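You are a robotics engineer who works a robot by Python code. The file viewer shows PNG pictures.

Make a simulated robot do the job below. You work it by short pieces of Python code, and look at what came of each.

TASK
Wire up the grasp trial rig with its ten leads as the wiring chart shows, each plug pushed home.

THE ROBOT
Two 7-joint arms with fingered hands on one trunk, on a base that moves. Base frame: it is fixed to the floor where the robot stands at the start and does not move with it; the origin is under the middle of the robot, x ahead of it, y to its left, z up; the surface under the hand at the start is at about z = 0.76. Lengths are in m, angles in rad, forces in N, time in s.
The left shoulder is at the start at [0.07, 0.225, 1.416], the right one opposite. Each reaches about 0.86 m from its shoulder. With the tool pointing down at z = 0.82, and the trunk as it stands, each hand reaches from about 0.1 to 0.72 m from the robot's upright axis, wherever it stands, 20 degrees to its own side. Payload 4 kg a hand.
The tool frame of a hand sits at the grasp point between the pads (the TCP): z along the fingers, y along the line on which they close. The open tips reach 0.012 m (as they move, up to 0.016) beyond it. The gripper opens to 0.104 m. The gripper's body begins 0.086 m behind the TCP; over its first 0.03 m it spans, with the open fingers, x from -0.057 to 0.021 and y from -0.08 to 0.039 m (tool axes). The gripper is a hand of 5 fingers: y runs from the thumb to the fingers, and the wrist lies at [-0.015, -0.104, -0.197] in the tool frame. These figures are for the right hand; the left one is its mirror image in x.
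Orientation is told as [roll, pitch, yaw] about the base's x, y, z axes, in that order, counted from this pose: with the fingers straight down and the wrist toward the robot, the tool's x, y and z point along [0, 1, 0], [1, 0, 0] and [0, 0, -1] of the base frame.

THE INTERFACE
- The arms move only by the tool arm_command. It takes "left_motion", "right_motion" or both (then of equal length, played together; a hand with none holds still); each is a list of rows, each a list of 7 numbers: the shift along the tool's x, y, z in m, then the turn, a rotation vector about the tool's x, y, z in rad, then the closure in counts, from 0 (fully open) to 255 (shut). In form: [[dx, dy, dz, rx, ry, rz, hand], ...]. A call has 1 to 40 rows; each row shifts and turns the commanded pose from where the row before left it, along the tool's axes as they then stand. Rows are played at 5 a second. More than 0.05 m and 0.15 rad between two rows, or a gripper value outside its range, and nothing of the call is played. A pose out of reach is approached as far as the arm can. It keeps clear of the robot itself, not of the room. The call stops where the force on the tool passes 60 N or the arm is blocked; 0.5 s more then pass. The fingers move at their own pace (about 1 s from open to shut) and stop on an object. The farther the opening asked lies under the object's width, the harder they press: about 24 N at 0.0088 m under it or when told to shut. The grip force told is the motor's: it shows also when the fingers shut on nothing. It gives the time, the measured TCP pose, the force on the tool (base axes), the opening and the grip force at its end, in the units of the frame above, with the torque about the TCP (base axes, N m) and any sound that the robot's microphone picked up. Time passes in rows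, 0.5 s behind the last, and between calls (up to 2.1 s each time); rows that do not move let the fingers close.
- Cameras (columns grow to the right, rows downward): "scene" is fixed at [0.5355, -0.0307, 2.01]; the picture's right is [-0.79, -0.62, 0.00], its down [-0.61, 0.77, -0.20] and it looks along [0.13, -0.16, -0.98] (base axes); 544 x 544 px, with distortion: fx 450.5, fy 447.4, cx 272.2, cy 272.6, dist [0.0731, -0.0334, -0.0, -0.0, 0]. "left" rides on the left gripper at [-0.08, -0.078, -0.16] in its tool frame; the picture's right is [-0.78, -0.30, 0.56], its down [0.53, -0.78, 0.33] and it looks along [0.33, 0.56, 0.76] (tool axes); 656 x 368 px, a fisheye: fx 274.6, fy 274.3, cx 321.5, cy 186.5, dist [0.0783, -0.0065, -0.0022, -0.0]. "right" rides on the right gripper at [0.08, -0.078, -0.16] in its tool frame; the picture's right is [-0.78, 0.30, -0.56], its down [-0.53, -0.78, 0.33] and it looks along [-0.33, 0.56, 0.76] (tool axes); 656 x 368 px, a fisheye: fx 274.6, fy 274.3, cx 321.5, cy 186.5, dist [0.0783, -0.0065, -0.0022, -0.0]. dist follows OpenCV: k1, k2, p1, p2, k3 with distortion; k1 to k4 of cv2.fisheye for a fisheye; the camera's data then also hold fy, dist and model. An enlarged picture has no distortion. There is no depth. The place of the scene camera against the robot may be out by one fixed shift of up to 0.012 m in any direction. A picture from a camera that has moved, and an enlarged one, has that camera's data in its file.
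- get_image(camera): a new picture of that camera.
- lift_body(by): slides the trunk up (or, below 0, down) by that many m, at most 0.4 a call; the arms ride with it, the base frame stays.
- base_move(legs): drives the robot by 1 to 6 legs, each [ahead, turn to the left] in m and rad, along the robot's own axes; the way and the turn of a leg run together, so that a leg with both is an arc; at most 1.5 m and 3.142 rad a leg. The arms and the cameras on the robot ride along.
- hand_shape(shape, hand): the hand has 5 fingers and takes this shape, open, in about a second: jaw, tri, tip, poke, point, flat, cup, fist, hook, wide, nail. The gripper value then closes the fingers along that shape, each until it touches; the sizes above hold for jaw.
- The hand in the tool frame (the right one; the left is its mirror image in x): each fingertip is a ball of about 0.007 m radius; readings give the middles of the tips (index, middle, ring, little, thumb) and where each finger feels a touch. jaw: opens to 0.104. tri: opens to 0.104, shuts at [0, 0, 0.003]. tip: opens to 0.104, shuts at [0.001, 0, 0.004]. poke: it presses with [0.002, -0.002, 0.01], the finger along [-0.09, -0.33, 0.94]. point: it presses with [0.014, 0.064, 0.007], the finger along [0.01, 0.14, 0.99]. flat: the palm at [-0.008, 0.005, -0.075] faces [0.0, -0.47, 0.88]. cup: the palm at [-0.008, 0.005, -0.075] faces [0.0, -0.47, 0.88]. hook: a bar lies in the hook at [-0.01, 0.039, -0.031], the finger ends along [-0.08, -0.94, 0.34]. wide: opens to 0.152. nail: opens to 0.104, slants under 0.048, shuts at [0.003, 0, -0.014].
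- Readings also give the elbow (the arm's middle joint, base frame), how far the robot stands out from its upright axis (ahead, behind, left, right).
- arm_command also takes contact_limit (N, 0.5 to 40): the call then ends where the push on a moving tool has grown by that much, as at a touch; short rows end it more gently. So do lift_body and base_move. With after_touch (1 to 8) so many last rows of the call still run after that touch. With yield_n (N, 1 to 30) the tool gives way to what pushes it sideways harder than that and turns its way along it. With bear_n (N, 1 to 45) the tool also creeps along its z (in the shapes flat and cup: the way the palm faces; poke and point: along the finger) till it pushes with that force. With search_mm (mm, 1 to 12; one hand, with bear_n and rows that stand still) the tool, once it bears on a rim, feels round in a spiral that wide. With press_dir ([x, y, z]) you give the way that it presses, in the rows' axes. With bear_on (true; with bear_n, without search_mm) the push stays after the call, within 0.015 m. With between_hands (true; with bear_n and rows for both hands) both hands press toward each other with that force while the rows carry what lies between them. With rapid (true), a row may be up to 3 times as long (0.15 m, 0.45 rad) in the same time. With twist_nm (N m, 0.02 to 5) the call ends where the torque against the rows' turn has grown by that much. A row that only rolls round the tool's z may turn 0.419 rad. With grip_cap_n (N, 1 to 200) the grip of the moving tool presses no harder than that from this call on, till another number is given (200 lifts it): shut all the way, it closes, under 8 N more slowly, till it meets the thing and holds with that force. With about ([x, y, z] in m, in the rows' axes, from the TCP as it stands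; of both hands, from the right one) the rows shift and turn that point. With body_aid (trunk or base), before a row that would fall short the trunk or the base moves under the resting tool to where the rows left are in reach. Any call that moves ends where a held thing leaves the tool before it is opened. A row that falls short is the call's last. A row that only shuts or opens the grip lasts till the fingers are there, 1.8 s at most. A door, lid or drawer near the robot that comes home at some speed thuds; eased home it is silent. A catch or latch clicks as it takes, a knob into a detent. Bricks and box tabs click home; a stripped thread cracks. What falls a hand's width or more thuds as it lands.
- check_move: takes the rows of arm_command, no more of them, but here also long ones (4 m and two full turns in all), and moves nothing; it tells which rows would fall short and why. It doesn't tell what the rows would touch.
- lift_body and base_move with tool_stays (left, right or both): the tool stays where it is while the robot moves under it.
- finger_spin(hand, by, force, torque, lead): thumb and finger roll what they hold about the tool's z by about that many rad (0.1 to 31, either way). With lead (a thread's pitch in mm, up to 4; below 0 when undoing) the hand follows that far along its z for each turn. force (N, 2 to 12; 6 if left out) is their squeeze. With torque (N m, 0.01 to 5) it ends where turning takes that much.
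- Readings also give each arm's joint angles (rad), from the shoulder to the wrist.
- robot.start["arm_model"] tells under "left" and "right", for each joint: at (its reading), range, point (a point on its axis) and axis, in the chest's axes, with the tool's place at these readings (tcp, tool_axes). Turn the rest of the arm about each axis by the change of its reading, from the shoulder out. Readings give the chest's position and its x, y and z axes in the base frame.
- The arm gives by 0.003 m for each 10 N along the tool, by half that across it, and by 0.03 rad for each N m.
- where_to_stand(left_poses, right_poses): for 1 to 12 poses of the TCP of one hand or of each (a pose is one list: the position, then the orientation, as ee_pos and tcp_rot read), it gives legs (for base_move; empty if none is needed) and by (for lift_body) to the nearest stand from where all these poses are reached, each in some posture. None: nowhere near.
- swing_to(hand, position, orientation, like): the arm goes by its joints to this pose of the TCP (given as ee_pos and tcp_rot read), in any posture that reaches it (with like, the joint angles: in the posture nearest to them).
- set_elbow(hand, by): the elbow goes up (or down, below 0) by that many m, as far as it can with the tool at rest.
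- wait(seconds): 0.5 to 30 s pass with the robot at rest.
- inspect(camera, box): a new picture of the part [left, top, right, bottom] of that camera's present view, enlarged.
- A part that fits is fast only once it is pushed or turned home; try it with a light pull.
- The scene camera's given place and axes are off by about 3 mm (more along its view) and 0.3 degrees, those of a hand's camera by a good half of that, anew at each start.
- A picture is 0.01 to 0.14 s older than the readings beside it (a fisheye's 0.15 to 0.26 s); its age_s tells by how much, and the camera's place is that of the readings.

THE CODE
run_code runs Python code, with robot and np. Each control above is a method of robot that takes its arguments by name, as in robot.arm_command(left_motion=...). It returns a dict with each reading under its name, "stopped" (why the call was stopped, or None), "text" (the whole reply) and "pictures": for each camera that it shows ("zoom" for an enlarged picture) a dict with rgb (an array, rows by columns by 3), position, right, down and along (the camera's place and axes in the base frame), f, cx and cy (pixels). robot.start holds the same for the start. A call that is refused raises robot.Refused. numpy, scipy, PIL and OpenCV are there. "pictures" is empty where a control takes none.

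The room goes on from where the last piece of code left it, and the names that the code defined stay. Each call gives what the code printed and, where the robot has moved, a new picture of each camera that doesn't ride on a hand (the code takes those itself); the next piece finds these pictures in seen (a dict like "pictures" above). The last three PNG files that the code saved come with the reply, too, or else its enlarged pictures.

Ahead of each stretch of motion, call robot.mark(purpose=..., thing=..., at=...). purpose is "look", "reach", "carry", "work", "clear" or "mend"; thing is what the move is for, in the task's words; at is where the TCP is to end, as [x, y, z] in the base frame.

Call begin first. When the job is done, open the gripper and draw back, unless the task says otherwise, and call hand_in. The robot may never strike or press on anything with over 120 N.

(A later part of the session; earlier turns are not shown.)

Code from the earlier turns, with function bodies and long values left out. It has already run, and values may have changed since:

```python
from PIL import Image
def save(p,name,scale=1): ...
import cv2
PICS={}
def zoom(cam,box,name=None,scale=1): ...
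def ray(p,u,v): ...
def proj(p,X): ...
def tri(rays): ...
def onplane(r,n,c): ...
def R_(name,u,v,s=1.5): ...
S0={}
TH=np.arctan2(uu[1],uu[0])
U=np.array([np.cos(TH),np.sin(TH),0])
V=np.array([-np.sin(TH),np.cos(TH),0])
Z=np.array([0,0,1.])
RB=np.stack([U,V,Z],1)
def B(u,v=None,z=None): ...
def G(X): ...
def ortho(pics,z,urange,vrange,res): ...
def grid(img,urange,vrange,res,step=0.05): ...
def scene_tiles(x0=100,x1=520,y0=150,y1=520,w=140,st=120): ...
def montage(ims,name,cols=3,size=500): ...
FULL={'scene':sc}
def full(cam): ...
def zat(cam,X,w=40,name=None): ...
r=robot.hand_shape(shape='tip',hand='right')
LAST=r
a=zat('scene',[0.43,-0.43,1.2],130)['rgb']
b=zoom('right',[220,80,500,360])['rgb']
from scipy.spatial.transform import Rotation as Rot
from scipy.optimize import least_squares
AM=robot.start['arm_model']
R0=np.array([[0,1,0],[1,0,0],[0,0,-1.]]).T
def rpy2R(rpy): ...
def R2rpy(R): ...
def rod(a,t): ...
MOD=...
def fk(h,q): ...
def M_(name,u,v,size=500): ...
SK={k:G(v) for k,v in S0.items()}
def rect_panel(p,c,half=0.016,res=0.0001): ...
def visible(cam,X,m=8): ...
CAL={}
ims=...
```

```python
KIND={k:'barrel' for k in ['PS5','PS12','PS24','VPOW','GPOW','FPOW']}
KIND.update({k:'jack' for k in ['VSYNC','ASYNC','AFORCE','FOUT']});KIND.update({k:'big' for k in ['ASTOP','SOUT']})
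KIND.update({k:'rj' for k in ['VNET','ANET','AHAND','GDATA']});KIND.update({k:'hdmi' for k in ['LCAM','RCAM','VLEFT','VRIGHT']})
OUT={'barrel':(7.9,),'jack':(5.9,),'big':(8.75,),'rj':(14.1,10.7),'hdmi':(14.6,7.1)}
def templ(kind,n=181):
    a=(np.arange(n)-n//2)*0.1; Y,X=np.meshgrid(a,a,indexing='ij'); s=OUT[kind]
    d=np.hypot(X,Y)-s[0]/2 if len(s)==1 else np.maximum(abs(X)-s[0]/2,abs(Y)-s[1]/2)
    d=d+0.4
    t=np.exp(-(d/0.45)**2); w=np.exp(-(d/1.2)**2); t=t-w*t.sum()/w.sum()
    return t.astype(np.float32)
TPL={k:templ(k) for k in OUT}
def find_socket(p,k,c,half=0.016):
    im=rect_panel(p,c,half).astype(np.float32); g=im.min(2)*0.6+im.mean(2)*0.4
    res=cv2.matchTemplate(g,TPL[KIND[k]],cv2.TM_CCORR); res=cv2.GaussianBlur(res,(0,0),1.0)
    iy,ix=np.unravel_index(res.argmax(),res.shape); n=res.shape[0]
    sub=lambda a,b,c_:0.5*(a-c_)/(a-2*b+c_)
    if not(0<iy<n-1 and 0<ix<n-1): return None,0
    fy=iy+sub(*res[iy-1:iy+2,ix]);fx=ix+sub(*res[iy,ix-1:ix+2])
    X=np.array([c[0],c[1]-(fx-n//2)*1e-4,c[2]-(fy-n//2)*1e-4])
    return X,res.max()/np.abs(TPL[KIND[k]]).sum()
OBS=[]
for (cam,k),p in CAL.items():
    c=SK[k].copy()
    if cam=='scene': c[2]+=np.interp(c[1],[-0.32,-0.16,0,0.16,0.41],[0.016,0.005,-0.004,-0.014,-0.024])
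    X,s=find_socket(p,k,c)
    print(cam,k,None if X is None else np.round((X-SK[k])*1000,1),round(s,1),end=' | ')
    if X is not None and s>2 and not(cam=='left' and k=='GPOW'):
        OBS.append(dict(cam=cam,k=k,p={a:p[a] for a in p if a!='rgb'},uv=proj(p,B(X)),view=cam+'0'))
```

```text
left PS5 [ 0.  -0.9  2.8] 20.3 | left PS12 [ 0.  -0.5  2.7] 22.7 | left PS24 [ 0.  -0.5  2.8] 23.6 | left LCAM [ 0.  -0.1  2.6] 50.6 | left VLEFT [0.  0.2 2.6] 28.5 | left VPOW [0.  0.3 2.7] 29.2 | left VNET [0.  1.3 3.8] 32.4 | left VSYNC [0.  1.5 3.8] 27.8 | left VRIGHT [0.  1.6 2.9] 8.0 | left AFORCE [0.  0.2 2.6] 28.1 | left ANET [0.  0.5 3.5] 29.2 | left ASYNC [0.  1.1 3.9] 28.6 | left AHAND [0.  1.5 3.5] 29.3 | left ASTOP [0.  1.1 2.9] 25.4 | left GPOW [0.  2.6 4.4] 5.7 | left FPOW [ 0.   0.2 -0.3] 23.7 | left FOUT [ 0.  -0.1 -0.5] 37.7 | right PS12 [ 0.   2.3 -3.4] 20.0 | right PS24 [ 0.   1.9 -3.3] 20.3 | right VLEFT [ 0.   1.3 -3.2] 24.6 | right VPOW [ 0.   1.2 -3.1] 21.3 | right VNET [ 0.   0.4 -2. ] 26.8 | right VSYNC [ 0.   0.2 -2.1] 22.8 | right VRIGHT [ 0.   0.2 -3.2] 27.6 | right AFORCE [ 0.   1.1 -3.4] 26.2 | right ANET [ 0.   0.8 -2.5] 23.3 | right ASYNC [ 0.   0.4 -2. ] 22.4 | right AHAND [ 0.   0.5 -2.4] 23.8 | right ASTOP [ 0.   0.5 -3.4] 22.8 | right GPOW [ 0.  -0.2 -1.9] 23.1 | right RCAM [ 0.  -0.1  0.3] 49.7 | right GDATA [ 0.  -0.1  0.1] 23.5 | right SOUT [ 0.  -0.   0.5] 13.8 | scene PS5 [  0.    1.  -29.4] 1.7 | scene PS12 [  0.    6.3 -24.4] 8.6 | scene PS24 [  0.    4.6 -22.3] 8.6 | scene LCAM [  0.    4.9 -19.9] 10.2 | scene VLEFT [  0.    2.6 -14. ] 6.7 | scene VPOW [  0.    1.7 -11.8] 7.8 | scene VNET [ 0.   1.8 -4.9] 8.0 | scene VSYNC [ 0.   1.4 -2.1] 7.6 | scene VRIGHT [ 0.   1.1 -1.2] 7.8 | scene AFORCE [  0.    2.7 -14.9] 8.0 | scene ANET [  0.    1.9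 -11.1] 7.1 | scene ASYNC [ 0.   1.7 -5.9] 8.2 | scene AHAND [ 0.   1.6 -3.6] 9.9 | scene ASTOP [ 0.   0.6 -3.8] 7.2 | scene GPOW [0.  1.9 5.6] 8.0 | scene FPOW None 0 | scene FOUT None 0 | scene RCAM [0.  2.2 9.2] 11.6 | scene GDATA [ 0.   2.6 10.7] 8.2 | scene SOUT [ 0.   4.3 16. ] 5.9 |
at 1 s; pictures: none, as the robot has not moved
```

```python
DEV={'PS':['PS24','PS12','PS5'],'A':['ASTOP','AHAND','ASYNC','ANET','AFORCE'],'V':['VRIGHT','VSYNC','VNET','VPOW','VLEFT'],'G':['GDATA','GPOW'],'F':['FOUT','FPOW'],'L':['LCAM'],'R':['RCAM'],'S':['SOUT']}
UPPER=set(DEV['V']+DEV['F']+['LCAM','RCAM'])
def strip(p): return {a:p[a] for a in p if a!='rgb'}
def corr(p,c):
    q=dict(p); A=np.stack([p['right'],p['down'],p['along']],1)
    u_,s_,vt=np.linalg.svd(A);A=u_@vt
    q['position']=np.array(p['position'])+A@c[:3]; A2=A@Rot.from_rotvec(c[3:]).as_matrix()
    q['right'],q['down'],q['along']=A2.T; return q
CC={c:np.zeros(6) for c in('left','right','scene')}
PTS=[]
for lab,o in {'pinkrel':[('a1',349,415),('a2',588,346),('a3',1435,459)],'bluerel':[('a1',352,207),('a2',833,334),('a3',1349,195)],
   'yelrel':[('a4',347,709),('a5',873,861),('a6',1362,688)],'yeltip':[('a4',105,747),('a5',678,640),('a6',1074,853)]}.items():
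    L=[]
    for (n,u,v),cam in zip(o,['left','right','scene']):
        p=PICS[n];s=p['rgb'].shape[0]/500
        L.append(dict(cam=cam,view=cam+'0',p=strip(p),uv=np.array([(u%500+.5)*s-.5,(v%500+.5)*s-.5])))
    PTS.append(L)
RIG=dict(th=0,u0=0.7737,zl=0.818,zu=0.923,dv={d:SK[l[0]][1] for d,l in DEV.items()},sp=0.06)
def sock_from(rig,k):
    for d,l in DEV.items():
        if k in l: v=rig['dv'][d]+rig['sp']*l.index(k)
    return np.array([rig['u0']-rig['th']*(v-0.05),v,rig['zu'] if k in UPPER else rig['zl']])
PRIORS=[]   # (function of rig -> residual)
def bundle(verbose=True):
    views=sorted({o['view'] for o in OBS if o['cam']!='scene'}); devs=list(DEV)
    def unpack(x):
        rig=dict(th=x[0],u0=x[1],zl=x[2],zu=x[3],sp=x[4],dv=dict(zip(devs,x[5:13])))
        cc={c:x[13+6*i:19+6*i] for i,c in enumerate(('left','right','scene'))}
        vv={v:x[31+6*i:37+6*i] for i,v in enumerate(views)}
        return rig,cc,vv
    def res(x):
        rig,cc,vv=unpack(x);r=[]
        for o in OBS:
            q=corr(o['p'],cc[o['cam']]+vv.get(o['view'],0))
            ro,rd=ray(q,*o['uv']);d=B(sock_from(rig,o['k']))-ro
            e=d-(d@rd)*rd; r+=list(e/(0.00015 if o['cam']!='scene' else 0.0002))
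        for L in PTS:
            rs=[ray(corr(o['p'],cc[o['cam']]+vv.get(o['view'],0)),*o['uv']) for o in L]
            X,_=tri(rs)
            for ro,rd in rs: d=X-ro; r+=list((d-(d@rd)*rd)/0.0005)
        for c in('left','right'): r+=list(cc[c][:3]/0.0015)+list(cc[c][3:]/0.0025)
        r+=list(cc['scene'][:3]/0.007)+list(cc['scene'][3:]/0.005)
        for v in views: r+=list(vv[v][:3]/0.0004)+list(vv[v][3:]/0.001)
        r.append((rig['sp']-0.06)/0.0001)
        for f in PRIORS: r.append(f(rig))
        return np.array(r)
    x0=np.r_[RIG['th'],RIG['u0'],RIG['zl'],RIG['zu'],RIG['sp'],[RIG['dv'][d] for d in devs],CC['left'],CC['right'],CC['scene'],np.zeros(6*len(views))]
    s=least_squares(res,x0,loss='soft_l1',x_scale=1e-3,f_scale=1.5)
    rig,cc,vv=unpack(s.x);RIG.update(rig);CC.update(cc)
    for k in SK: SK[k]=sock_from(RIG,k)
    if verbose:
        sd=np.sqrt(np.diag(np.linalg.inv(s.jac.T@s.jac)))
        print('rms',np.sqrt(np.mean(s.fun**2)),{k:(np.round(v,4) if k!='dv' else {a:round(float(b),4) for a,b in v.items()}) for k,v in rig.items()});print('sd',sd[:6]);print(cc)
        e=np.abs(s.fun[:3*len(OBS)]).reshape(-1,3).max(1); print([(o['view'],o['k'],round(x,1)) for o,x in zip(OBS,e) if x>3])
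    return vv
OBS=[o for o in OBS if not(o['cam']=='scene' and o['k']=='PS5')]
vv=bundle();print(vv)
for L in PTS: print(G(tri([ray(corr(o['p'],CC[o['cam']]),*o['uv']) for o in L])[0]))
def C(p,cam): return corr(p,CC[cam])
T0=scene_tiles()
ur,vr=(0.28,0.85),(-0.46,0.56)
Image.fromarray(grid(ortho([C(p,'scene') for p in T0],0.7645,ur,vr,0.0007),ur,vr,0.0007)).save('o.png')
# front elevation from the hand cameras
def elev(p,u,vr,zr,res):
    zs=np.arange(zr[1],zr[0],-res); vs=np.arange(vr[1],vr[0],-res); ZZ,VV=np.meshgrid(zs,vs,indexing='ij')
    uv=proj(p,u*U+VV[...,None]*V+ZZ[...,None]*Z).astype(np.float32)
    return grid(cv2.remap(p['rgb'],uv[...,0],uv[...,1],cv2.INTER_CUBIC),zr,vr,res)
Image.fromarray(np.vstack([elev(C(FULL[c],c),RIG['u0'],(-0.46,0.56),(0.74,1.06),0.0007) for c in('left','right')])).save('e.png')
```

```text
rms 0.34477088295493513 {'th': np.float64(0.0081), 'u0': np.float64(0.774), 'zl': np.float64(0.8191), 'zu': np.float64(0.9242), 'sp': np.float64(0.06), 'dv': {'PS': 0.2889, 'A': -0.0612, 'V': -0.0812, 'G': -0.2213, 'F': 0.3789, 'L': 0.2739, 'R': -0.1962, 'S': -0.3234}}
sd [0.0019 0.0015 0.0017 0.0016 0.0001 0.0015]
{'left': array([ 0.0011,  0.0009,  0.0014, -0.0004, -0.0018,  0.0004]), 'right': array([ 0.0011, -0.0009, -0.002 ,  0.0013,  0.    ,  0.0001]), 'scene': array([ 0.0002, -0.0053,  0.0085, -0.0027, -0.001 ,  0.0066])}
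[]
{'left0': array([ 0.0001,  0.0001,  0.0001, -0.0001, -0.0003,  0.0001]), 'right0': array([ 0.0001, -0.0001, -0.0001,  0.0002,  0.    ,  0.    ])}
[0.6912 0.205  0.7663]
[0.752  0.1931 0.767 ]
[0.6018 0.3207 0.7681]
[0.6013 0.3902 0.7687]
at 1 s; pictures: o.png, e.png
```

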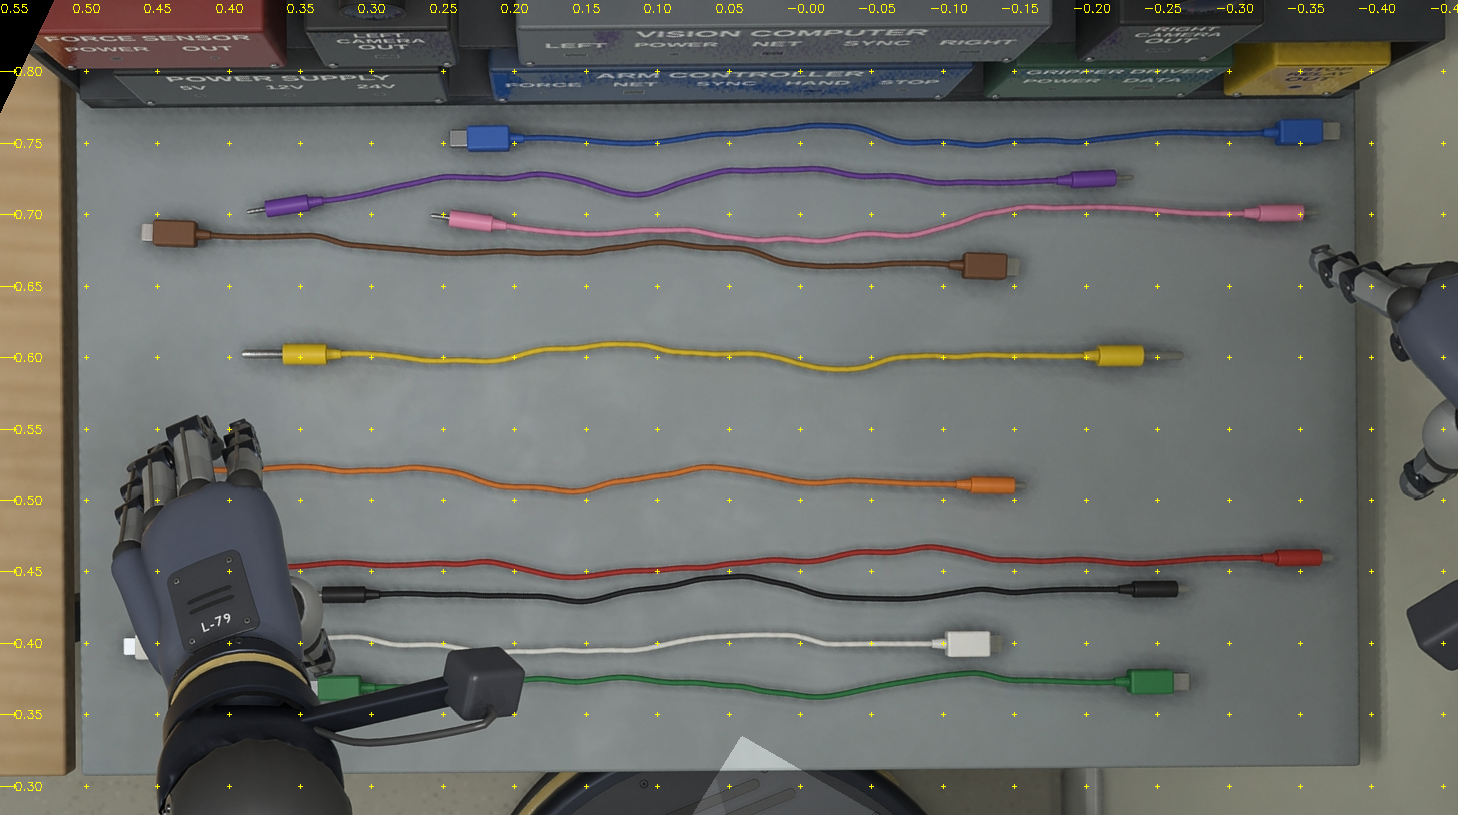

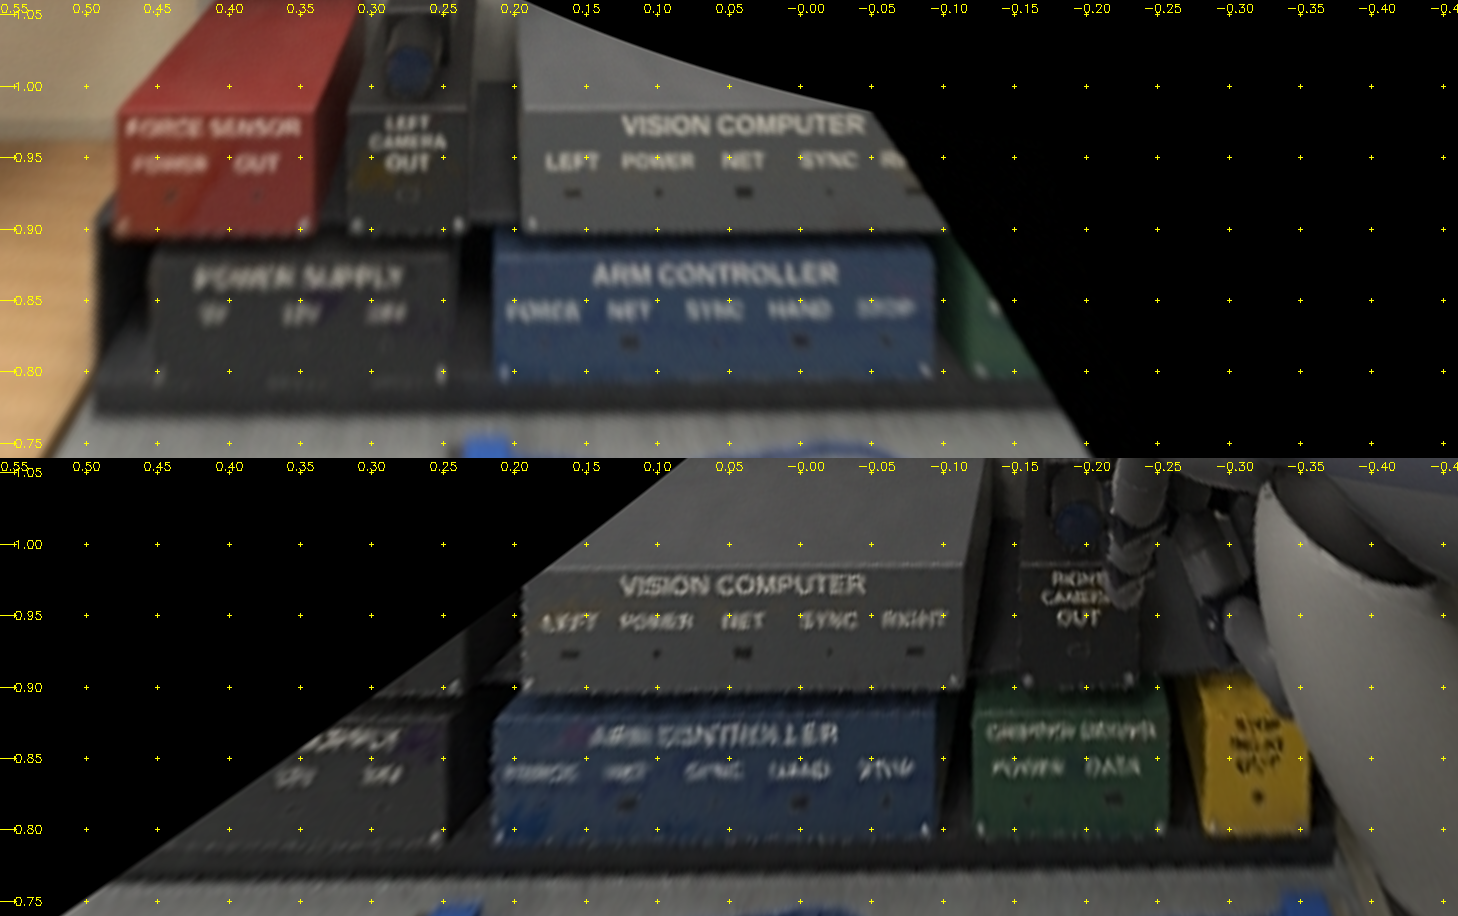

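```python
ALPHA=np.radians(35); ZT=0.761
def Rgrasp(h,yaw,alpha=ALPHA,roll=0.,pitch=0.):
    """yaw: plug direction in the rig frame (0 = into the rig, +90deg = to the left). roll about plug axis. base-frame matrix"""
    t=np.cos(yaw)*U+np.sin(yaw)*V
    x=np.cos(alpha)*t+np.sin(alpha)*Z; z=np.sin(alpha)*t-np.cos(alpha)*Z
    if h=='left': x=-x
    R=np.stack([x,np.cross(z,x),z],1)
    return rod(np.cross(t,Z),pitch)@rod(t,roll)@R
WR={h:MOD[h]['R'].T@(MOD[h]['pt'][5]-MOD[h]['tcp']) for h in MOD}
def swivel_elbow(h,W,phi):
    S=MOD[h]['pt'][1];d=W-S;L=np.linalg.norm(d);n=d/L;a,b=0.3306,0.3106
    if L>a+b-1e-4: return None
    x=(a*a-b*b+L*L)/(2*L);r=np.sqrt(a*a-x*x)
    dn=np.array([0,0,-1.]);e1=dn-(dn@n)*n;e1/=np.linalg.norm(e1);e2=np.cross(n,e1)
    if e2[1]*(1 if h=='left' else -1)<0 and n[0]>0: e2=-e2
    return S+x*n+r*(np.cos(phi)*e1+np.sin(phi)*e2)
def ik(h,p,R,q0,E=None,it=40):
    q=np.array(q0,float)
    for _ in range(it):
        P_,R_2,pts,axs=fk(h,q)
        e=np.r_[p-P_,0.3*Rot.from_matrix(R@R_2.T).as_rotvec()]
        J=np.vstack([np.cross(axs,P_-pts).T,0.3*axs.T])
        if E is not None:
            JE=np.cross(axs,pts[3]-pts).T;JE[:,3:]=0; e=np.r_[e,0.3*(E-pts[3])];J=np.vstack([J,0.3*JE])
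        dq=np.linalg.solve(J.T@J+1e-5*np.eye(7),J.T@e); m=np.abs(dq).max()
        q+=dq*min(1,0.4/max(m,1e-9))
        if m<1e-4: break
    return q,np.linalg.norm(e[:6]),pts
def chest_of(ub,vb,psi,zc):
    return B(ub,vb,zc),rod(Z,TH+psi)
def margin(h,q): r=MOD[h]['rng'];return np.minimum(q-r[:,0],r[:,1]-q).min()
def study(h,p,R,stand,phis=(0.3,0.7,1.1,1.5)):
    c,Rc=chest_of(*stand);pc=Rc.T@(p-c);Rr=Rc.T@R;W=pc+Rr@WR[h];L=np.linalg.norm(W-MOD[h]['pt'][1]);out=[]
    for phi in phis:
        E=swivel_elbow(h,W,phi)
        if E is None: continue
        q,e,pts=ik(h,pc,Rr,MOD[h]['at'],E)
        out.append((phi,np.round(q,2),round(e,4),round(margin(h,q),2),np.round(G(c+Rc@pts[3]),2)))
    return round(L,3),out
for lab,h,p,R,st in [
 ('R pick blueL','right',B(0.73,0.22,0.77),Rgrasp('right',np.pi/2),(0.18,0.07,0.39,1.25)),
 ('R ins ANET','right',B(0.755,0.119,0.819),Rgrasp('right',0),(0.18,0.07,0.39,1.25)),
 ('R pick greenL','right',B(0.37,0.32,0.77),Rgrasp('right',np.pi/2),(0.18,0.07,0.39,1.3)),
 ('R pick brownL','right',B(0.685,0.44,0.77),Rgrasp('right',np.pi/2),(0.18,0.07,0.6,1.2)),
 ('R ins SOUT','right',B(0.755,-0.323,0.819),Rgrasp('right',0),(0.18,0.07,0.39,1.25)),
 ('L pick pinkR','left',B(0.70,-0.335,0.77),Rgrasp('left',-np.pi/2),(0.18,0.07,-0.6,1.2)),
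 ('L ins VNET','left',B(0.755,0.039,0.924),Rgrasp('left',0),(0.18,0.07,-0.6,1.2)),
 ]:
    L,o=study(h,p,R,st);print(lab,L)
    for x in o: print('   ',x)
print(robot.where_to_stand(right_poses=[list(B(0.73,0.22,0.77))+list(R2rpy(Rgrasp('right',np.pi/2))),list(B(0.755,0.119,0.819))+list(R2rpy(Rgrasp('right',0)))])['text'])
print(robot.where_to_stand(left_poses=[list(B(0.70,-0.335,0.77))+list(R2rpy(Rgrasp('left',-np.pi/2))),list(B(0.755,0.039,0.924))+list(R2rpy(Rgrasp('left',0)))])['text'])
```

```text
R pick blueL 0.487
    (0.3, array([ 0.15,  0.17, -0.44,  1.54,  0.03, -0.77,  1.11]), np.float64(0.0), np.float64(0.57), array([ 0.41, -0.13,  0.93]))
    (0.7, array([ 0.32,  0.39, -0.79,  1.54,  0.01, -0.76,  1.52]), np.float64(0.0), np.float64(0.79), array([ 0.47, -0.17,  0.96]))
    (1.1, array([ 0.57,  0.54, -1.2 ,  1.54, -0.01, -0.76,  1.94]), np.float64(0.0), np.float64(0.94), array([ 0.54, -0.19,  1.01]))
    (1.5, array([ 0.88,  0.58, -1.66,  1.54, -0.03, -0.77,  2.35]), np.float64(0.0), np.float64(0.65), array([ 0.6 , -0.18,  1.07]))
R ins ANET 0.528
    (0.3, array([ 0.43, -0.01, -0.66,  1.33, -0.59, -1.93,  2.6 ]), np.float64(0.0), np.float64(0.08), array([ 0.47, -0.04,  0.96]))
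    (0.7, array([ 0.61,  0.16, -0.99,  1.33, -0.18, -2.03,  2.86]), np.float64(0.0), np.float64(-0.02), array([ 0.53, -0.07,  0.99]))
    (1.1, array([ 0.83,  0.25, -1.36,  1.33,  0.25, -2.02,  3.14]), np.float64(0.0), np.float64(-0.14), array([ 0.58, -0.08,  1.03]))
    (1.5, array([ 1.08,  0.25, -1.74,  1.33,  0.66, -1.9 ,  3.38]), np.float64(0.0), np.float64(-0.38), array([ 0.62, -0.06,  1.09]))
R pick greenL 0.49
    (0.3, array([ 0.19,  0.06, -1.62,  1.53, -0.67, -1.33,  2.36]), np.float64(0.0), np.float64(0.46), array([ 0.39, -0.09,  0.98]))
    (0.7, array([ 0.45,  0.  , -1.93,  1.53, -0.43, -1.48,  2.61]), np.float64(0.0), np.float64(0.39), array([ 0.45, -0.04,  1.  ]))
    (1.1, array([ 0.69, -0.13, -2.21,  1.53, -0.16, -1.56,  2.88]), np.float64(0.0), np.float64(0.12), array([0.49, 0.02, 1.04]))
    (1.5, array([ 0.89, -0.31, -2.47,  1.53,  0.12, -1.57,  3.16]), np.float64(0.0), np.float64(-0.16), array([0.5 , 0.08, 1.09]))
R pick brownL 0.526
    (0.3, array([ 0.43, -0.01, -0.67,  1.35, -0.28, -1.  ,  1.6 ]), np.float64(0.0), np.float64(0.39), array([0.48, 0.02, 0.91]))
    (0.7, array([ 0.6 ,  0.15, -1.  ,  1.35, -0.13, -1.05,  1.89]), np.float64(0.0), np.float64(0.56), array([0.55, 0.01, 0.94]))
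    (1.1, array([ 0.83,  0.25, -1.37,  1.35,  0.04, -1.06,  2.19]), np.float64(0.0), np.float64(0.65), array([0.6 , 0.01, 0.98]))
    (1.5, array([ 1.08,  0.25, -1.75,  1.35,  0.2 , -1.03,  2.48]), np.float64(0.0), np.float64(0.52), array([0.63, 0.03, 1.04]))
R ins SOUT 0.423
    (0.3, array([-0.16,  0.17,  0.55,  1.83, -0.41, -1.19,  1.75]), np.float64(0.0), np.float64(0.57), array([ 0.32, -0.18,  0.93]))
    (0.7, array([-0.29,  0.45,  0.34,  1.83, -0.28, -1.3 ,  2.07]), np.float64(0.0), np.float64(0.68), array([ 0.32, -0.27,  0.96]))
    (1.1, array([-0.38,  0.74,  0.13,  1.83, -0.12, -1.37,  2.4 ]), np.float64(0.0), np.float64(0.61), array([ 0.35, -0.35,  1.02]))
    (1.5, array([-0.38,  1.05, -0.13,  1.83,  0.05, -1.38,  2.73]), np.float64(0.0), np.float64(0.28), array([ 0.4 , -0.39,  1.09]))
L pick pinkR 0.558
    (0.3, array([ 0.53, -0.08, -0.67,  1.15, -0.29, -0.94,  1.62]), np.float64(0.0), np.float64(0.32), array([0.49, 0.08, 0.93]))
    (0.7, array([ 0.69,  0.06, -1.01,  1.15, -0.11, -0.98,  1.89]), np.float64(0.0), np.float64(0.46), array([0.55, 0.1 , 0.95]))
    (1.1, array([ 0.88,  0.14, -1.37,  1.15,  0.07, -0.99,  2.16]), np.float64(0.0), np.float64(0.54), array([0.59, 0.09, 0.99]))
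    (1.5, array([ 1.09,  0.14, -1.74,  1.15,  0.25, -0.95,  2.43]), np.float64(0.0), np.float64(0.54), array([0.62, 0.07, 1.05]))
L ins VNET 0.406
    (0.3, array([ 0.42,  0.15, -0.39,  1.9 , -0.77, -2.3 ,  2.15]), np.float64(0.0), np.float64(-0.3), array([0.51, 0.17, 0.91]))
    (0.7, array([ 0.58,  0.42, -0.69,  1.9 , -0.23, -2.47,  2.58]), np.float64(0.0), np.float64(-0.46), array([0.58, 0.22, 0.95]))
    (1.1, array([ 0.86,  0.62, -1.08,  1.9 ,  0.4 , -2.44,  3.1 ]), np.float64(0.0), np.float64(-0.43), array([0.65, 0.24, 1.03]))
    (1.5, array([ 1.25,  0.7 , -1.57,  1.9 ,  0.88, -2.24,  3.47]), np.float64(0.0), np.float64(-0.47), array([0.68, 0.24, 1.12]))
legs: [[0.0, 0.785], [0.2121, 0.0], [0.0, -0.785]]
by: -0.2
legs: [[0.0, -1.571], [0.075, 0.0], [0.0, 0.524]]
by: -0.3
at 1 s; pictures: scene
```

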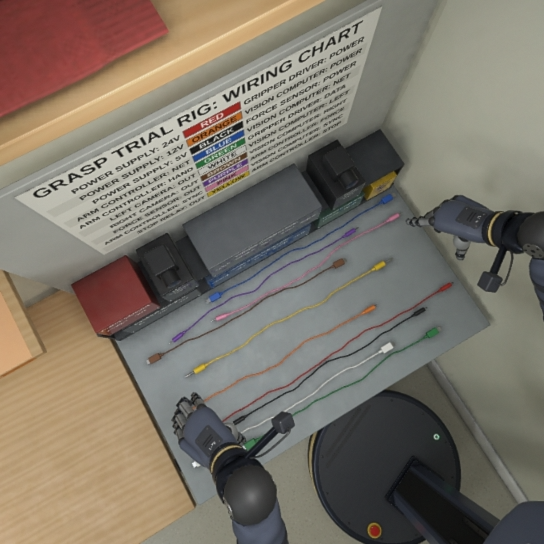

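```python
for h in MOD:
    P_,R_2,pts,axs=fk(h,np.zeros(7));print(h,P_,'\n',R_2,'\n',np.c_[pts,axs])
```

```text
left [ 0.0346  0.2102 -0.8602] 
 [[ 0.      0.7988 -0.6016]
 [ 1.     -0.      0.0001]
 [ 0.     -0.6016 -0.7988]] 
 [[ 0.0698  0.1551  0.0001  0.     -1.      0.0001]
 [ 0.0698  0.2251  0.0001  1.      0.      0.0001]
 [ 0.0698  0.2252 -0.0989 -0.0001  0.      1.    ]
 [ 0.0898  0.2252 -0.3299 -0.     -1.     -0.    ]
 [ 0.0698  0.2252 -0.4291 -0.0002 -0.      1.    ]
 [ 0.0698  0.2252 -0.6399 -0.     -1.     -0.    ]
 [ 0.0699  0.2252 -0.6949 -0.0002 -0.0001  1.    ]]
right [ 0.0348 -0.2097 -0.8602] 
 [[-0.0001  0.7987 -0.6017]
 [ 1.      0.0001  0.0001]
 [ 0.0001 -0.6017 -0.7987]] 
 [[ 0.0698 -0.1549  0.0001  0.     -1.      0.0001]
 [ 0.0698 -0.2249  0.0001 -1.      0.     -0.0002]
 [ 0.0698 -0.2248 -0.0988  0.0002 -0.     -1.    ]
 [ 0.0899 -0.2249 -0.3299  0.0001 -1.     -0.    ]
 [ 0.07   -0.2248 -0.429   0.0002  0.0001 -1.    ]
 [ 0.07   -0.2248 -0.6399  0.     -1.     -0.0001]
 [ 0.07   -0.2248 -0.6949  0.0001  0.0001 -1.    ]]
at 1 s; pictures: none, as the robot has not moved
```

```python
RT0={h:fk(h,np.zeros(7))[1] for h in MOD}
LA,LB=np.hypot(.02,.33),np.hypot(.02,.31);OFF=np.arctan2(.02,.33)+np.arctan2(.02,.31)
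PHIS=np.arange(-0.6,2.01,0.1)
def ikall(h,pc,Rr,phis=PHIS):
    s=1 if h=='left' else -1;S=MOD[h]['pt'][1];W=pc+Rr@WR[h];d=W-S;L=np.linalg.norm(d)
    if L>LA+LB-0.004: return None
    n=d/L;x=(LA**2-LB**2+L*L)/(2*L);r=np.sqrt(LA**2-x*x)
    q4=np.arccos((L*L-LA**2-LB**2)/(2*LA*LB))+OFF
    e1=np.array([0,0,-1.])+n[2]*n;e1/=np.linalg.norm(e1);e2=s*np.cross(n,e1)
    E=S+x*n+r*(np.cos(phis)[:,None]*e1+np.sin(phis)[:,None]*e2)
    R4=rod(np.array([0,-1.,0]),q4);a0=np.array([.02,0,-.33]);w0=a0+R4@np.array([-.02,0,-.31])
    def fr(w,a):
        w=w/np.linalg.norm(w,axis=-1,keepdims=True);a=a-(a*w).sum(-1,keepdims=True)*w;a=a/np.linalg.norm(a,axis=-1,keepdims=True)
        w=np.broadcast_to(w,a.shape);return np.stack([w,a,np.cross(w,a)],-1)
    R123=fr(d,E-S)@fr(w0,a0).T
    e=Rot.from_matrix(R123).as_euler('YXZ')
    Rw=np.transpose(R123@R4,(0,2,1))@Rr@RT0[h].T
    w=Rot.from_matrix(Rw).as_euler('ZYZ')
    q=np.c_[-e[:,0],s*e[:,1],s*e[:,2],np.full(len(E),q4),s*w[:,0],-w[:,1],s*w[:,2]]
    rg=MOD[h]['rng'];m=np.minimum(q-rg[:,0],rg[:,1]-q).min(1)
    return q,E,m,L
def feas(h,p,R,stand,full_=False):
    c,Rc=chest_of(*stand);o=ikall(h,Rc.T@(p-c),Rc.T@R)
    if o is None: return (-1,None) if full_ else -1
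    q,E,m,L=o;Eg=(c+E@Rc.T)@RB
    m=np.minimum(m,(0.635-L)*10)
    m=np.minimum(m,(Eg[:,2]-0.87)*5);m=np.minimum(m,(Eg[:,1]+0.32)*5);m=np.minimum(m,(0.68-Eg[:,0])*5)
    # keep the upper arm off the chest
    s=1 if h=='left' else -1
    m=np.minimum(m,np.maximum(s*E[:,1]-0.17,E[:,0]-0.22)*5)
    i=m.argmax()
    return (m[i],dict(q=q[i],phi=PHIS[i],E=Eg[i],L=L)) if full_ else m[i]
q=np.array(LAST['right_joint angles']);P_,R_2,_,_=fk('right',q);o=ikall('right',P_,R_2);i=np.abs(o[0]-q).sum(1).argmin();print(q,o[0][i],PHIS[i])
q=np.array(LAST['left_joint angles']);P_,R_2,_,_=fk('left',q);o=ikall('left',P_,R_2);i=np.abs(o[0]-q).sum(1).argmin();print(q,o[0][i],PHIS[i])
PL={'blue':((0.735,0.22),(0.735,-0.35)),'purple':((0.706,0.36),(0.726,-0.205)),'pink':((0.695,0.23),(0.70,-0.337)),'brown':((0.687,0.44),(0.664,-0.13)),'yellow':((0.602,0.347),(0.601,-0.225)),
 'orange':((0.52,0.44),(0.511,-0.135)),'red':((0.455,0.40),(0.46,-0.35)),'black':((0.434,0.32),(0.438,-0.25)),'white':((0.397,0.45),(0.40,-0.118)),'green':((0.369,0.323),(0.373,-0.245))}
def rng_ok(h,z,st,thr=0.12):
    vs=np.arange(-0.34,0.47,0.02);ok=[v for v in vs if feas(h,B(0.755,v,z),Rgrasp(h,0),st)>thr and feas(h,B(0.71,v,z),Rgrasp(h,0),st)>thr]
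    return (round(min(ok),2),round(max(ok),2)) if ok else None
import warnings;warnings.filterwarnings('ignore')
for ub in(0.15,0.25):
  for psi in(0,0.4,0.8):
    for zc in(1.2,1.3,1.4):
        st=(ub,0.06,psi,zc)
        pk=[c for c in PL if feas('right',B(*PL[c][0],0.768),Rgrasp('right',np.pi/2),st)>0.12]
        print(st,'R low',rng_ok('right',0.819,st),'up',rng_ok('right',0.924,st),'cannot pick',[c for c in PL if c not in pk])
```

```text
[ 0.052  0.525  0.483  2.115  0.684 -1.684 -0.086] [ 0.0726  0.4916  0.4968  2.1151  0.6599 -1.7091 -0.1174] 0.3999999999999998
[ 0.548  0.201 -0.504  1.878  0.127 -1.693  0.541] [ 0.5388  0.1844 -0.4871  1.878   0.1112 -1.6953  0.5208] 0.3999999999999998
(0.15, 0.06, 0, 1.2) R low (np.float64(-0.34), np.float64(0.04)) up (np.float64(-0.34), np.float64(-0.12)) cannot pick ['purple', 'brown', 'orange', 'red', 'white']
(0.15, 0.06, 0, 1.3) R low (np.float64(-0.34), np.float64(0.06)) up (np.float64(-0.34), np.float64(0.04)) cannot pick ['purple', 'brown', 'yellow', 'orange', 'red', 'white', 'green']
(0.15, 0.06, 0, 1.4) R low (np.float64(-0.34), np.float64(-0.08)) up (np.float64(-0.34), np.float64(0.06)) cannot pick ['blue', 'purple', 'pink', 'brown', 'yellow', 'orange', 'red', 'black', 'white', 'green']
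(0.15, 0.06, 0.4, 1.2) R low (np.float64(-0.34), np.float64(0.2)) up (np.float64(-0.34), np.float64(0.16)) cannot pick []
(0.15, 0.06, 0.4, 1.3) R low (np.float64(-0.34), np.float64(0.18)) up (np.float64(-0.34), np.float64(0.2)) cannot pick ['brown', 'white']
(0.15, 0.06, 0.4, 1.4) R low (np.float64(-0.34), np.float64(0.06)) up (np.float64(-0.34), np.float64(0.18)) cannot pick ['purple', 'brown', 'orange', 'red', 'white', 'green']
(0.15, 0.06, 0.8, 1.2) R low (np.float64(-0.34), np.float64(0.36)) up (np.float64(-0.34), np.float64(-0.26)) cannot pick []
(0.15, 0.06, 0.8, 1.3) R low (np.float64(-0.34), np.float64(0.3)) up (np.float64(-0.34), np.float64(0.36)) cannot pick []
(0.15, 0.06, 0.8, 1.4) R low (np.float64(-0.34), np.float64(0.2)) up (np.float64(-0.34), np.float64(0.3)) cannot pick ['brown', 'white']
(0.25, 0.06, 0, 1.2) R low (np.float64(-0.34), np.float64(0.1)) up (np.float64(-0.12), np.float64(0.1)) cannot pick ['brown', 'orange', 'red', 'white', 'green']
(0.25, 0.06, 0, 1.3) R low (np.float64(-0.34), np.float64(0.08)) up (np.float64(-0.34), np.float64(0.1)) cannot pick ['purple', 'brown', 'orange', 'red', 'black', 'white', 'green']
(0.25, 0.06, 0, 1.4) R low (np.float64(-0.34), np.float64(0.04)) up (np.float64(-0.34), np.float64(0.08)) cannot pick ['blue', 'purple', 'brown', 'yellow', 'orange', 'red', 'black', 'white', 'green']
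(0.25, 0.06, 0.4, 1.2) R low (np.float64(-0.34), np.float64(0.24)) up None cannot pick ['white']
(0.25, 0.06, 0.4, 1.3) R low (np.float64(-0.34), np.float64(0.24)) up (np.float64(-0.34), np.float64(-0.04)) cannot pick ['orange', 'red', 'white', 'green']
(0.25, 0.06, 0.4, 1.4) R low (np.float64(-0.34), np.float64(0.16)) up (np.float64(-0.34), np.float64(0.24)) cannot pick ['purple', 'brown', 'orange', 'red', 'black', 'white', 'green']
(0.25, 0.06, 0.8, 1.2) R low (np.float64(-0.34), np.float64(0.4)) up None cannot pick ['green']
(0.25, 0.06, 0.8, 1.3) R low (np.float64(-0.34), np.float64(0.34)) up (np.float64(-0.34), np.float64(0.4)) cannot pick ['white']
(0.25, 0.06, 0.8, 1.4) R low (np.float64(-0.34), np.float64(0.26)) up (np.float64(-0.34), np.float64(0.34)) cannot pick ['orange', 'red', 'white', 'green']
at 1 s; pictures: none, as the robot has not moved
```

```python
def FR(cam,u,v,s=1): return ray(C(FULL[cam],cam),(u+.5)/s-.5,(v+.5)/s-.5)
X,e=tri([FR('scene',104,254),FR('left',650,22,2)]);print('chart low left',G(X),e)
X,e=tri([FR('scene',346,121),FR('right',806,273,2)]);print('chart low right',G(X),e)
X,e=tri([FR('scene',380,8),FR('right',1176,57,2)]);print('chart top right',G(X),e)
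X,e=tri([FR('scene',45,352),FR('left',420,157,2)]);print('left thing corner',G(X),e)
for z in(1.5,1.6,1.7): print('shelf edge if z',z,G(onplane(FR('scene',160,80),Z,z)))
for uv in[(430,0),(408,65),(388,125)]: print('room corner',[G(onplane(FR('scene',*uv),V,v)) for v in(-0.41,-0.43)])
print('baseboard',G(onplane(FR('scene',428,366),Z,0)),G(onplane(FR('scene',440,361),Z,0.08)))
a=zoom('left',[60,0,300,240])['rgb'];b=zoom('scene',[0,240,160,400])['rgb']
montage([a,b],'m.png',2,650)
```

```text
chart low left [0.9003 0.3693 1.0492] [np.float64(0.0002645760586115227), np.float64(0.00026457605861151374)]
chart low right [ 0.9081 -0.2488  1.0487] [np.float64(0.0018310291427418356), np.float64(0.0018310291427415296)]
chart top right [ 0.9047 -0.2485  1.3857] [np.float64(0.002012340329015198), np.float64(0.0020123403290150253)]
left thing corner [0.7469 0.5275 1.1358] [np.float64(0.0009746407117109751), np.float64(0.0009746407117109723)]
shelf edge if z 1.5 [0.8825 0.1179 1.5   ]
shelf edge if z 1.6 [0.8091 0.1282 1.6   ]
shelf edge if z 1.7 [0.7357 0.1386 1.7   ]
room corner [array([ 0.9441, -0.41  ,  1.2716]), array([ 0.959 , -0.43  ,  1.2463])]
room corner [array([ 0.9288, -0.41  ,  1.1089]), array([ 0.9431, -0.43  ,  1.0781])]
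room corner [array([ 0.9073, -0.41  ,  0.8913]), array([ 0.9209, -0.43  ,  0.853 ])]
baseboard [ 0.1769 -0.4045  0.    ] [ 0.1831 -0.4357  0.08  ]
at 1 s; pictures: m.png
```

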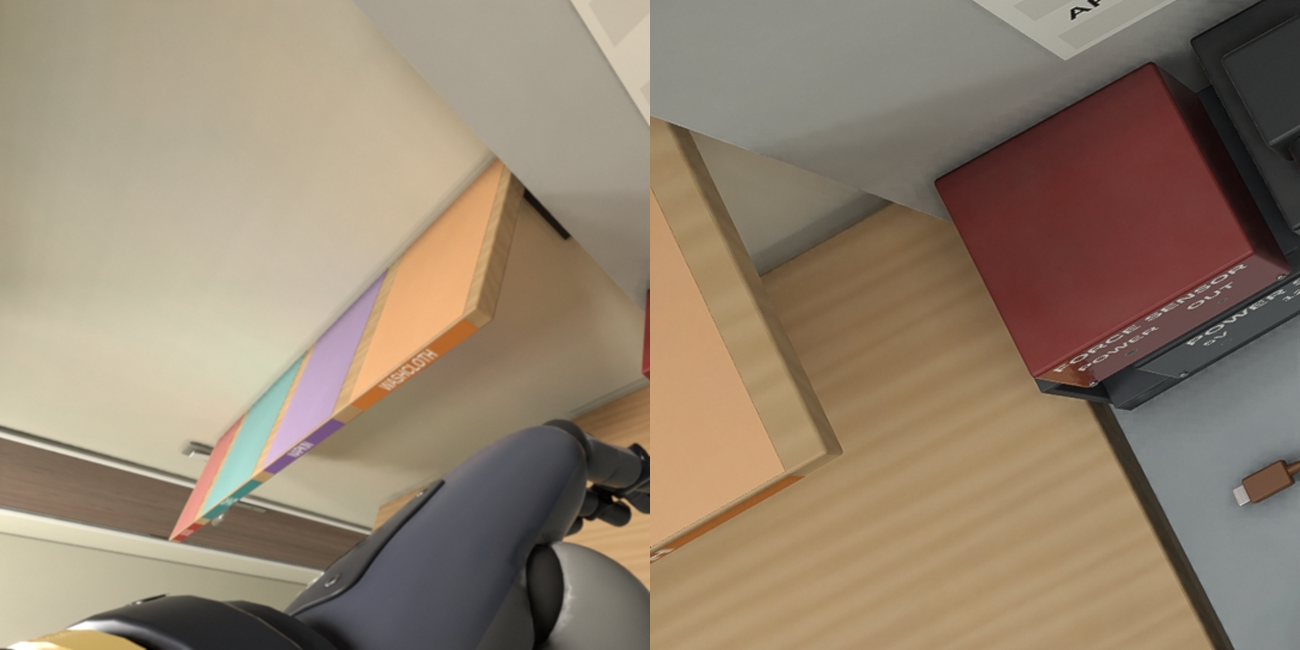

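```python
from scipy.ndimage import map_coordinates, gaussian_filter1d
TYPE={'red':'barrel','orange':'barrel','black':'barrel','purple':'jack','pink':'jack','yellow':'big','blue':'rj','green':'rj','white':'hdmi','brown':'hdmi'}
# metres: body length, width, height; relief length, radii; pin length,width,height
DIM={'barrel':dict(L=.030,w=.011,h=.011,rl=.010,r1=.0038,r2=.0026,pl=.0095,pw=.0055,ph=.0055),
     'jack':dict(L=.030,w=.011,h=.011,rl=.010,r1=.0038,r2=.0026,pl=.013,pw=.0035,ph=.0035),
     'big':dict(L=.030,w=.014,h=.014,rl=.010,r1=.0038,r2=.0026,pl=.028,pw=.0063,ph=.0063),
     'rj':dict(L=.030,w=.017,h=.013,rl=.010,r1=.0038,r2=.0026,pl=.012,pw=.0117,ph=.0083),
     'hdmi':dict(L=.030,w=.018,h=.011,rl=.010,r1=.0038,r2=.0026,pl=.008,pw=.0122,ph=.0048)}
FLAT={'rj','hdmi'}
_a=np.linspace(0,2*np.pi,40,endpoint=False)
def ring(x,r): return np.c_[np.full(40,x),r*np.cos(_a),r*np.sin(_a)]
def cbox(x0,x1,w,h,c):
    P=[]
    for sx,x in((-1,x0),(1,x1)):
        for sy in(-1,1):
            for sz in(-1,1):
                for d in((0,1,1),(1,0,1),(1,1,0),(.3,.3,1),(.3,1,.3),(1,.3,.3)): P.append([x-sx*c*d[0],sy*(w/2-c*d[1]),sz*(h/2-c*d[2])])
    return np.array(P)
def parts(ty,D=None):
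    D=D or DIM[ty];L=D['L']
    rel=np.vstack([ring(-L,D['r1']),ring(-L-D['rl'],D['r2'])])
    if ty in FLAT:
        body=cbox(-L,0,D['w'],D['h'],.0016)
        pin=np.array([[x,sy*(D['pw']/2-c),sz*(D['ph']/2-c)] for x,c in((0,0),(D['pl']-.001,0),(D['pl'],.001)) for sy in(-1,1) for sz in(-1,1)])
    else:
        r=D['w']/2;body=np.vstack([ring(0,r-.0003),ring(-.0003,r),ring(-L+.001,r),ring(-L,r-.001)])
        pin=np.vstack([ring(0,D['pw']/2),ring(D['pl']-.0012,D['pw']/2),ring(D['pl'],D['pw']/2-.001)])
    return [body,rel,pin]
def Rplug(yaw,pitch=0,roll=0): return rod(Z,TH+yaw)@rod(np.array([0,-1.,0]),pitch)@rod(np.array([1.,0,0]),roll)
def angles(R):
    e=Rot.from_matrix(RB.T@R).as_euler('ZYX');return np.array([e[0],-e[1],e[2]])
REFC={'red':(170,40,38),'orange':(215,115,45),'purple':(115,55,155),'pink':(220,125,155),'yellow':(205,172,30),'blue':(42,82,170),'green':(42,125,62),'brown':(112,72,48)}
WB={'scene':np.array([128,136,137.]),'left':np.array([150,150,146.]),'right':np.array([118,120,114.])}
def chroma(a):
    s=a.sum(-1)+25.;return np.stack([(a[...,0]-a[...,1])/s,((a[...,0]+a[...,1])/2-a[...,2])/s],-1)
def plugness(rgb,col,cam):
    a=cv2.GaussianBlur(rgb.astype(np.float32),(0,0),0.8)*(WB[cam].mean()/WB[cam])
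    if col=='white': return np.log(a.min(-1)+10)*1.6
    if col=='black': return -np.log(a.max(-1)+15)*1.1
    c0=chroma(np.array(REFC[col],float)*(WB['scene'].mean()/WB['scene']));c=chroma(a);n=np.linalg.norm(c0)
    al=c@c0/n**2;pe=np.abs(c[...,0]*c0[1]-c[...,1]*c0[0])/n**2
    return np.clip(al-1.5*np.maximum(pe-0.15,0),0,1.0)
def hull_samples(uv,step):
    idx=cv2.convexHull(uv.astype(np.float32),returnPoints=False)[:,0];H=uv[idx];c=H.mean(0);out=[];acc=step/2
    for i in range(len(idx)):
        a,b=H[i],H[(i+1)%len(idx)];l=np.linalg.norm(b-a)
        if l<1e-6: continue
        n=np.array([b[1]-a[1],a[0]-b[0]])/l
        if n@(a-c)<0:n=-n
        while acc<l: out.append((idx[i],idx[(i+1)%len(idx)],acc/l,n));acc+=step
        acc-=l
    return out,H
def fit_plug(views,col,p0,R0_,sig=(.01,.01,.01,.3,.3,.3),dims=(),reach=(.004,.002,.001,.0006),extra=None,occl=()):
    """views: list of (cam,pic with corrected pose). pose increments in plug axes. occl: list of (centre,radius) spheres"""
    ty=TYPE[col];D0=dict(DIM[ty]);maps=[plugness(p['rgb'],col,c) for c,p in views]
    def get(x):
        D=dict(D0)
        for i,k in enumerate(dims): D[k]=D0[k]+x[6+i]
        if ty not in FLAT: D['h']=D['w']
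        Rn=R0_@Rot.from_rotvec(x[3:6]).as_matrix();piv=np.array([-.015,0,0])
        return p0+R0_@(x[:3]+piv)-Rn@piv,Rn,D
    x=np.zeros(6+len(dims));sig=np.array(sig)
    for rc in reach:
        p,R,D=get(x);PP=[a@R.T+p for a in parts(ty,D)];M=[]
        for vi,(cam,q) in enumerate(views):
            dd=p-q['position'];ppm=np.mean([np.linalg.norm(proj(q,p+e*1e-3)-proj(q,p))*1e3 for e in np.linalg.svd(dd[None])[2][1:]])
            uvs=[proj(q,a) for a in PP];HS=[hull_samples(u_,ppm*0.0007) for u_ in uvs];H,W=maps[vi].shape
            for j in(0,1):
                for i0,i1,t,n in HS[j][0]:
                    s=uvs[j][i0]*(1-t)+uvs[j][i1]*t
                    if not(4<s[0]<W-5 and 4<s[1]<H-5): continue
                    if any(cv2.pointPolygonTest(HS[k][1].astype(np.float32),tuple(map(float,s)),True)>-ppm*0.0004 for k in range(3) if k!=j): continue
                    X3=PP[j][i0]*(1-t)+PP[j][i1]*t;d3=X3-q['position'];l3=np.linalg.norm(d3);d3=d3/l3
                    if j==1 and abs(n@(uvs[1][40:].mean(0)-uvs[1][:40].mean(0)))>0.6*np.linalg.norm(uvs[1][40:].mean(0)-uvs[1][:40].mean(0)): continue
                    if any(np.linalg.norm(np.cross(c-q['position'],d3))<r and (c-q['position'])@d3<l3+0.002 for c,r in occl): continue
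                    k=max(rc*ppm,3);ts=np.arange(-k-3,k+3.01,0.25);pr=map_coordinates(maps[vi],[s[1]+ts*n[1],s[0]+ts*n[0]],order=1,mode='nearest')
                    sg=max(1.0,ppm*0.00015)*4;g=-gaussian_filter1d(pr,sg,order=1)*sg*2.5
                    sc_=np.where(abs(ts)<=k,g*np.exp(-0.5*(ts/k)**2),-1);i=sc_.argmax()
                    if g[i]>0.13 and abs(ts[i])<k-0.3: M.append((vi,j,i0,i1,t,n,s+ts[i]*n,ppm))
        if len(M)<8: return None
        groups={}
        for m in M: groups.setdefault((m[0],m[1]),[]).append(m)
        GA={k:[np.array([m[i] for m in g]) for i in range(2,8)] for k,g in groups.items()}
        def res(x):
            p,R,D=get(x);PP=[a@R.T+p for a in parts(ty,D)];r=[]
            for (vi,j),(i0,i1,t,n,tg,ppm) in GA.items():
                u_=proj(views[vi][1],PP[j]);s=u_[i0]*(1-t[:,None])+u_[i1]*t[:,None]
                e=((s-tg)*n).sum(1)/ppm/(max(rc/8,0.00012)*(1.5 if views[vi][0]=='scene' else 1))
                r.append(np.sign(e)*np.sqrt(np.log1p(e*e))*0.6)
            r.append(x[:6]/sig);r.append(x[6:]/0.003)
            if extra: r.append(extra(p,R))
            return np.concatenate(r)
        s_=least_squares(res,x,x_scale=np.r_[[1e-3]*3,[.05]*3,[1e-3]*len(dims)],diff_step=None,max_nfev=25);x=s_.x
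    p,R,D=get(x);cov=np.linalg.inv(s_.jac.T@s_.jac)
    return dict(p=p,R=R,D=D,n=[sum(m[0]==i for m in M) for i in range(len(views))],rms=float(np.sqrt(np.mean(s_.fun[:len(M)]**2))),sd=np.sqrt(np.diag(cov))[:6],M=M,col=col)
def overlay(q,F,vi=None,marks=()):
    im=q['rgb'].copy();g=min(2.0,150/max(np.percentile(im,80),1));im=np.clip(im*max(g,1),0,255).astype(np.uint8)
    if F is not None:
        for a in parts(TYPE[F['col']],F['D']):
            H=cv2.convexHull(proj(q,a@F['R'].T+F['p']).astype(np.float32));cv2.polylines(im,[np.round(H*16).astype(np.int32)],True,(0,255,255),1,cv2.LINE_AA,4)
        for m in F.get('M',[]):
            if m[0]==vi: cv2.circle(im,tuple(np.round(m[6]*16).astype(int)),16,(255,255,0),-1,cv2.LINE_AA,4)
    for X in marks: cv2.drawMarker(im,tuple(np.round(proj(q,X)).astype(int)),(255,0,255),cv2.MARKER_CROSS,12,1)
    return im
def view(cam,X,size=0.07):
    p=FULL[cam];d=X-p['position'];w=max(np.linalg.norm(proj(p,X+e*size/2)-proj(p,X-e*size/2)) for e in np.linalg.svd(d[None])[2][1:])
    return cam,C(zat(cam,X,int(max(w,24))),cam)
INIT={('pink','L'):(0.697,0.246,83),('yellow','L'):(0.602,0.362,90),('blue','L'):(0.7535,0.234,90),('brown','R'):(0.664,-0.144,-91),('orange','R'):(0.511,-0.15,-90),('green','R'):(0.373,-0.261,-90)}
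ims=[]
for (col,e),(u,v,y) in INIT.items():
    ty=TYPE[col];p=B(u,v,ZT+DIM[ty]['h']/2);R=Rplug(np.radians(y));c=p-R[:,0]*0.013
    vs=[view(cam,c) for cam in('scene','left','right') if visible(cam,c,15)]
    F=fit_plug(vs,col,p,R,sig=(.01,.01,.003,.05,.05,.3),dims=('L','w','h','r1','r2') if ty in FLAT else ('L','w','r1','r2'))
    print(col,G(F['p']),np.degrees(angles(F['R'])).round(1),{k:round(x*1000,1) for k,x in F['D'].items()},F['n'],round(F['rms'],2))
    ims+=[overlay(vs[i][1],F,i) for i in(0,-1)]
montage(ims,'m.png',4,380)
```

```text
pink [0.6972 0.2452 0.7658] [81.9 -0.4  1. ] {'L': np.float64(30.4), 'w': np.float64(12.1), 'h': np.float64(12.1), 'rl': 10.0, 'r1': np.float64(4.4), 'r2': np.float64(3.0), 'pl': 13.0, 'pw': 3.5, 'ph': 3.5} [125, 136, 114] 0.31
yellow [0.6019 0.3611 0.7673] [89.9  0.5 -0.1] {'L': np.float64(30.3), 'w': np.float64(14.8), 'h': np.float64(14.8), 'rl': 10.0, 'r1': np.float64(4.1), 'r2': np.float64(2.9), 'pl': 28.0, 'pw': 6.3, 'ph': 6.3} [130, 133, 117] 0.3
blue [0.7523 0.233  0.7665] [90.4 -0.5  3. ] {'L': np.float64(29.6), 'w': np.float64(16.2), 'h': np.float64(13.5), 'rl': 10.0, 'r1': np.float64(3.9), 'r2': np.float64(2.8), 'pl': 12.0, 'pw': 11.7, 'ph': 8.3} [129, 142, 116] 0.3
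brown [ 0.6636 -0.1433  0.7662] [-91.2  -0.8   0.5] {'L': np.float64(29.8), 'w': np.float64(16.9), 'h': np.float64(10.3), 'rl': 10.0, 'r1': np.float64(4.2), 'r2': np.float64(2.6), 'pl': 8.0, 'pw': 12.2, 'ph': 4.8} [122, 134, 84] 0.41
orange [ 0.5102 -0.1483  0.7642] [-91.1  -1.3   1.7] {'L': np.float64(29.9), 'w': np.float64(11.8), 'h': np.float64(11.8), 'rl': 10.0, 'r1': np.float64(4.0), 'r2': np.float64(2.8), 'pl': 9.5, 'pw': 5.5, 'ph': 5.5} [118, 112] 0.21
green [ 0.3729 -0.2589  0.7676] [-90.4   0.6  -1.3] {'L': np.float64(30.2), 'w': np.float64(15.9), 'h': np.float64(11.5), 'rl': 10.0, 'r1': np.float64(3.8), 'r2': np.float64(2.7), 'pl': 12.0, 'pw': 11.7, 'ph': 8.3} [121] 0.37
at 1 s; pictures: m.png
```

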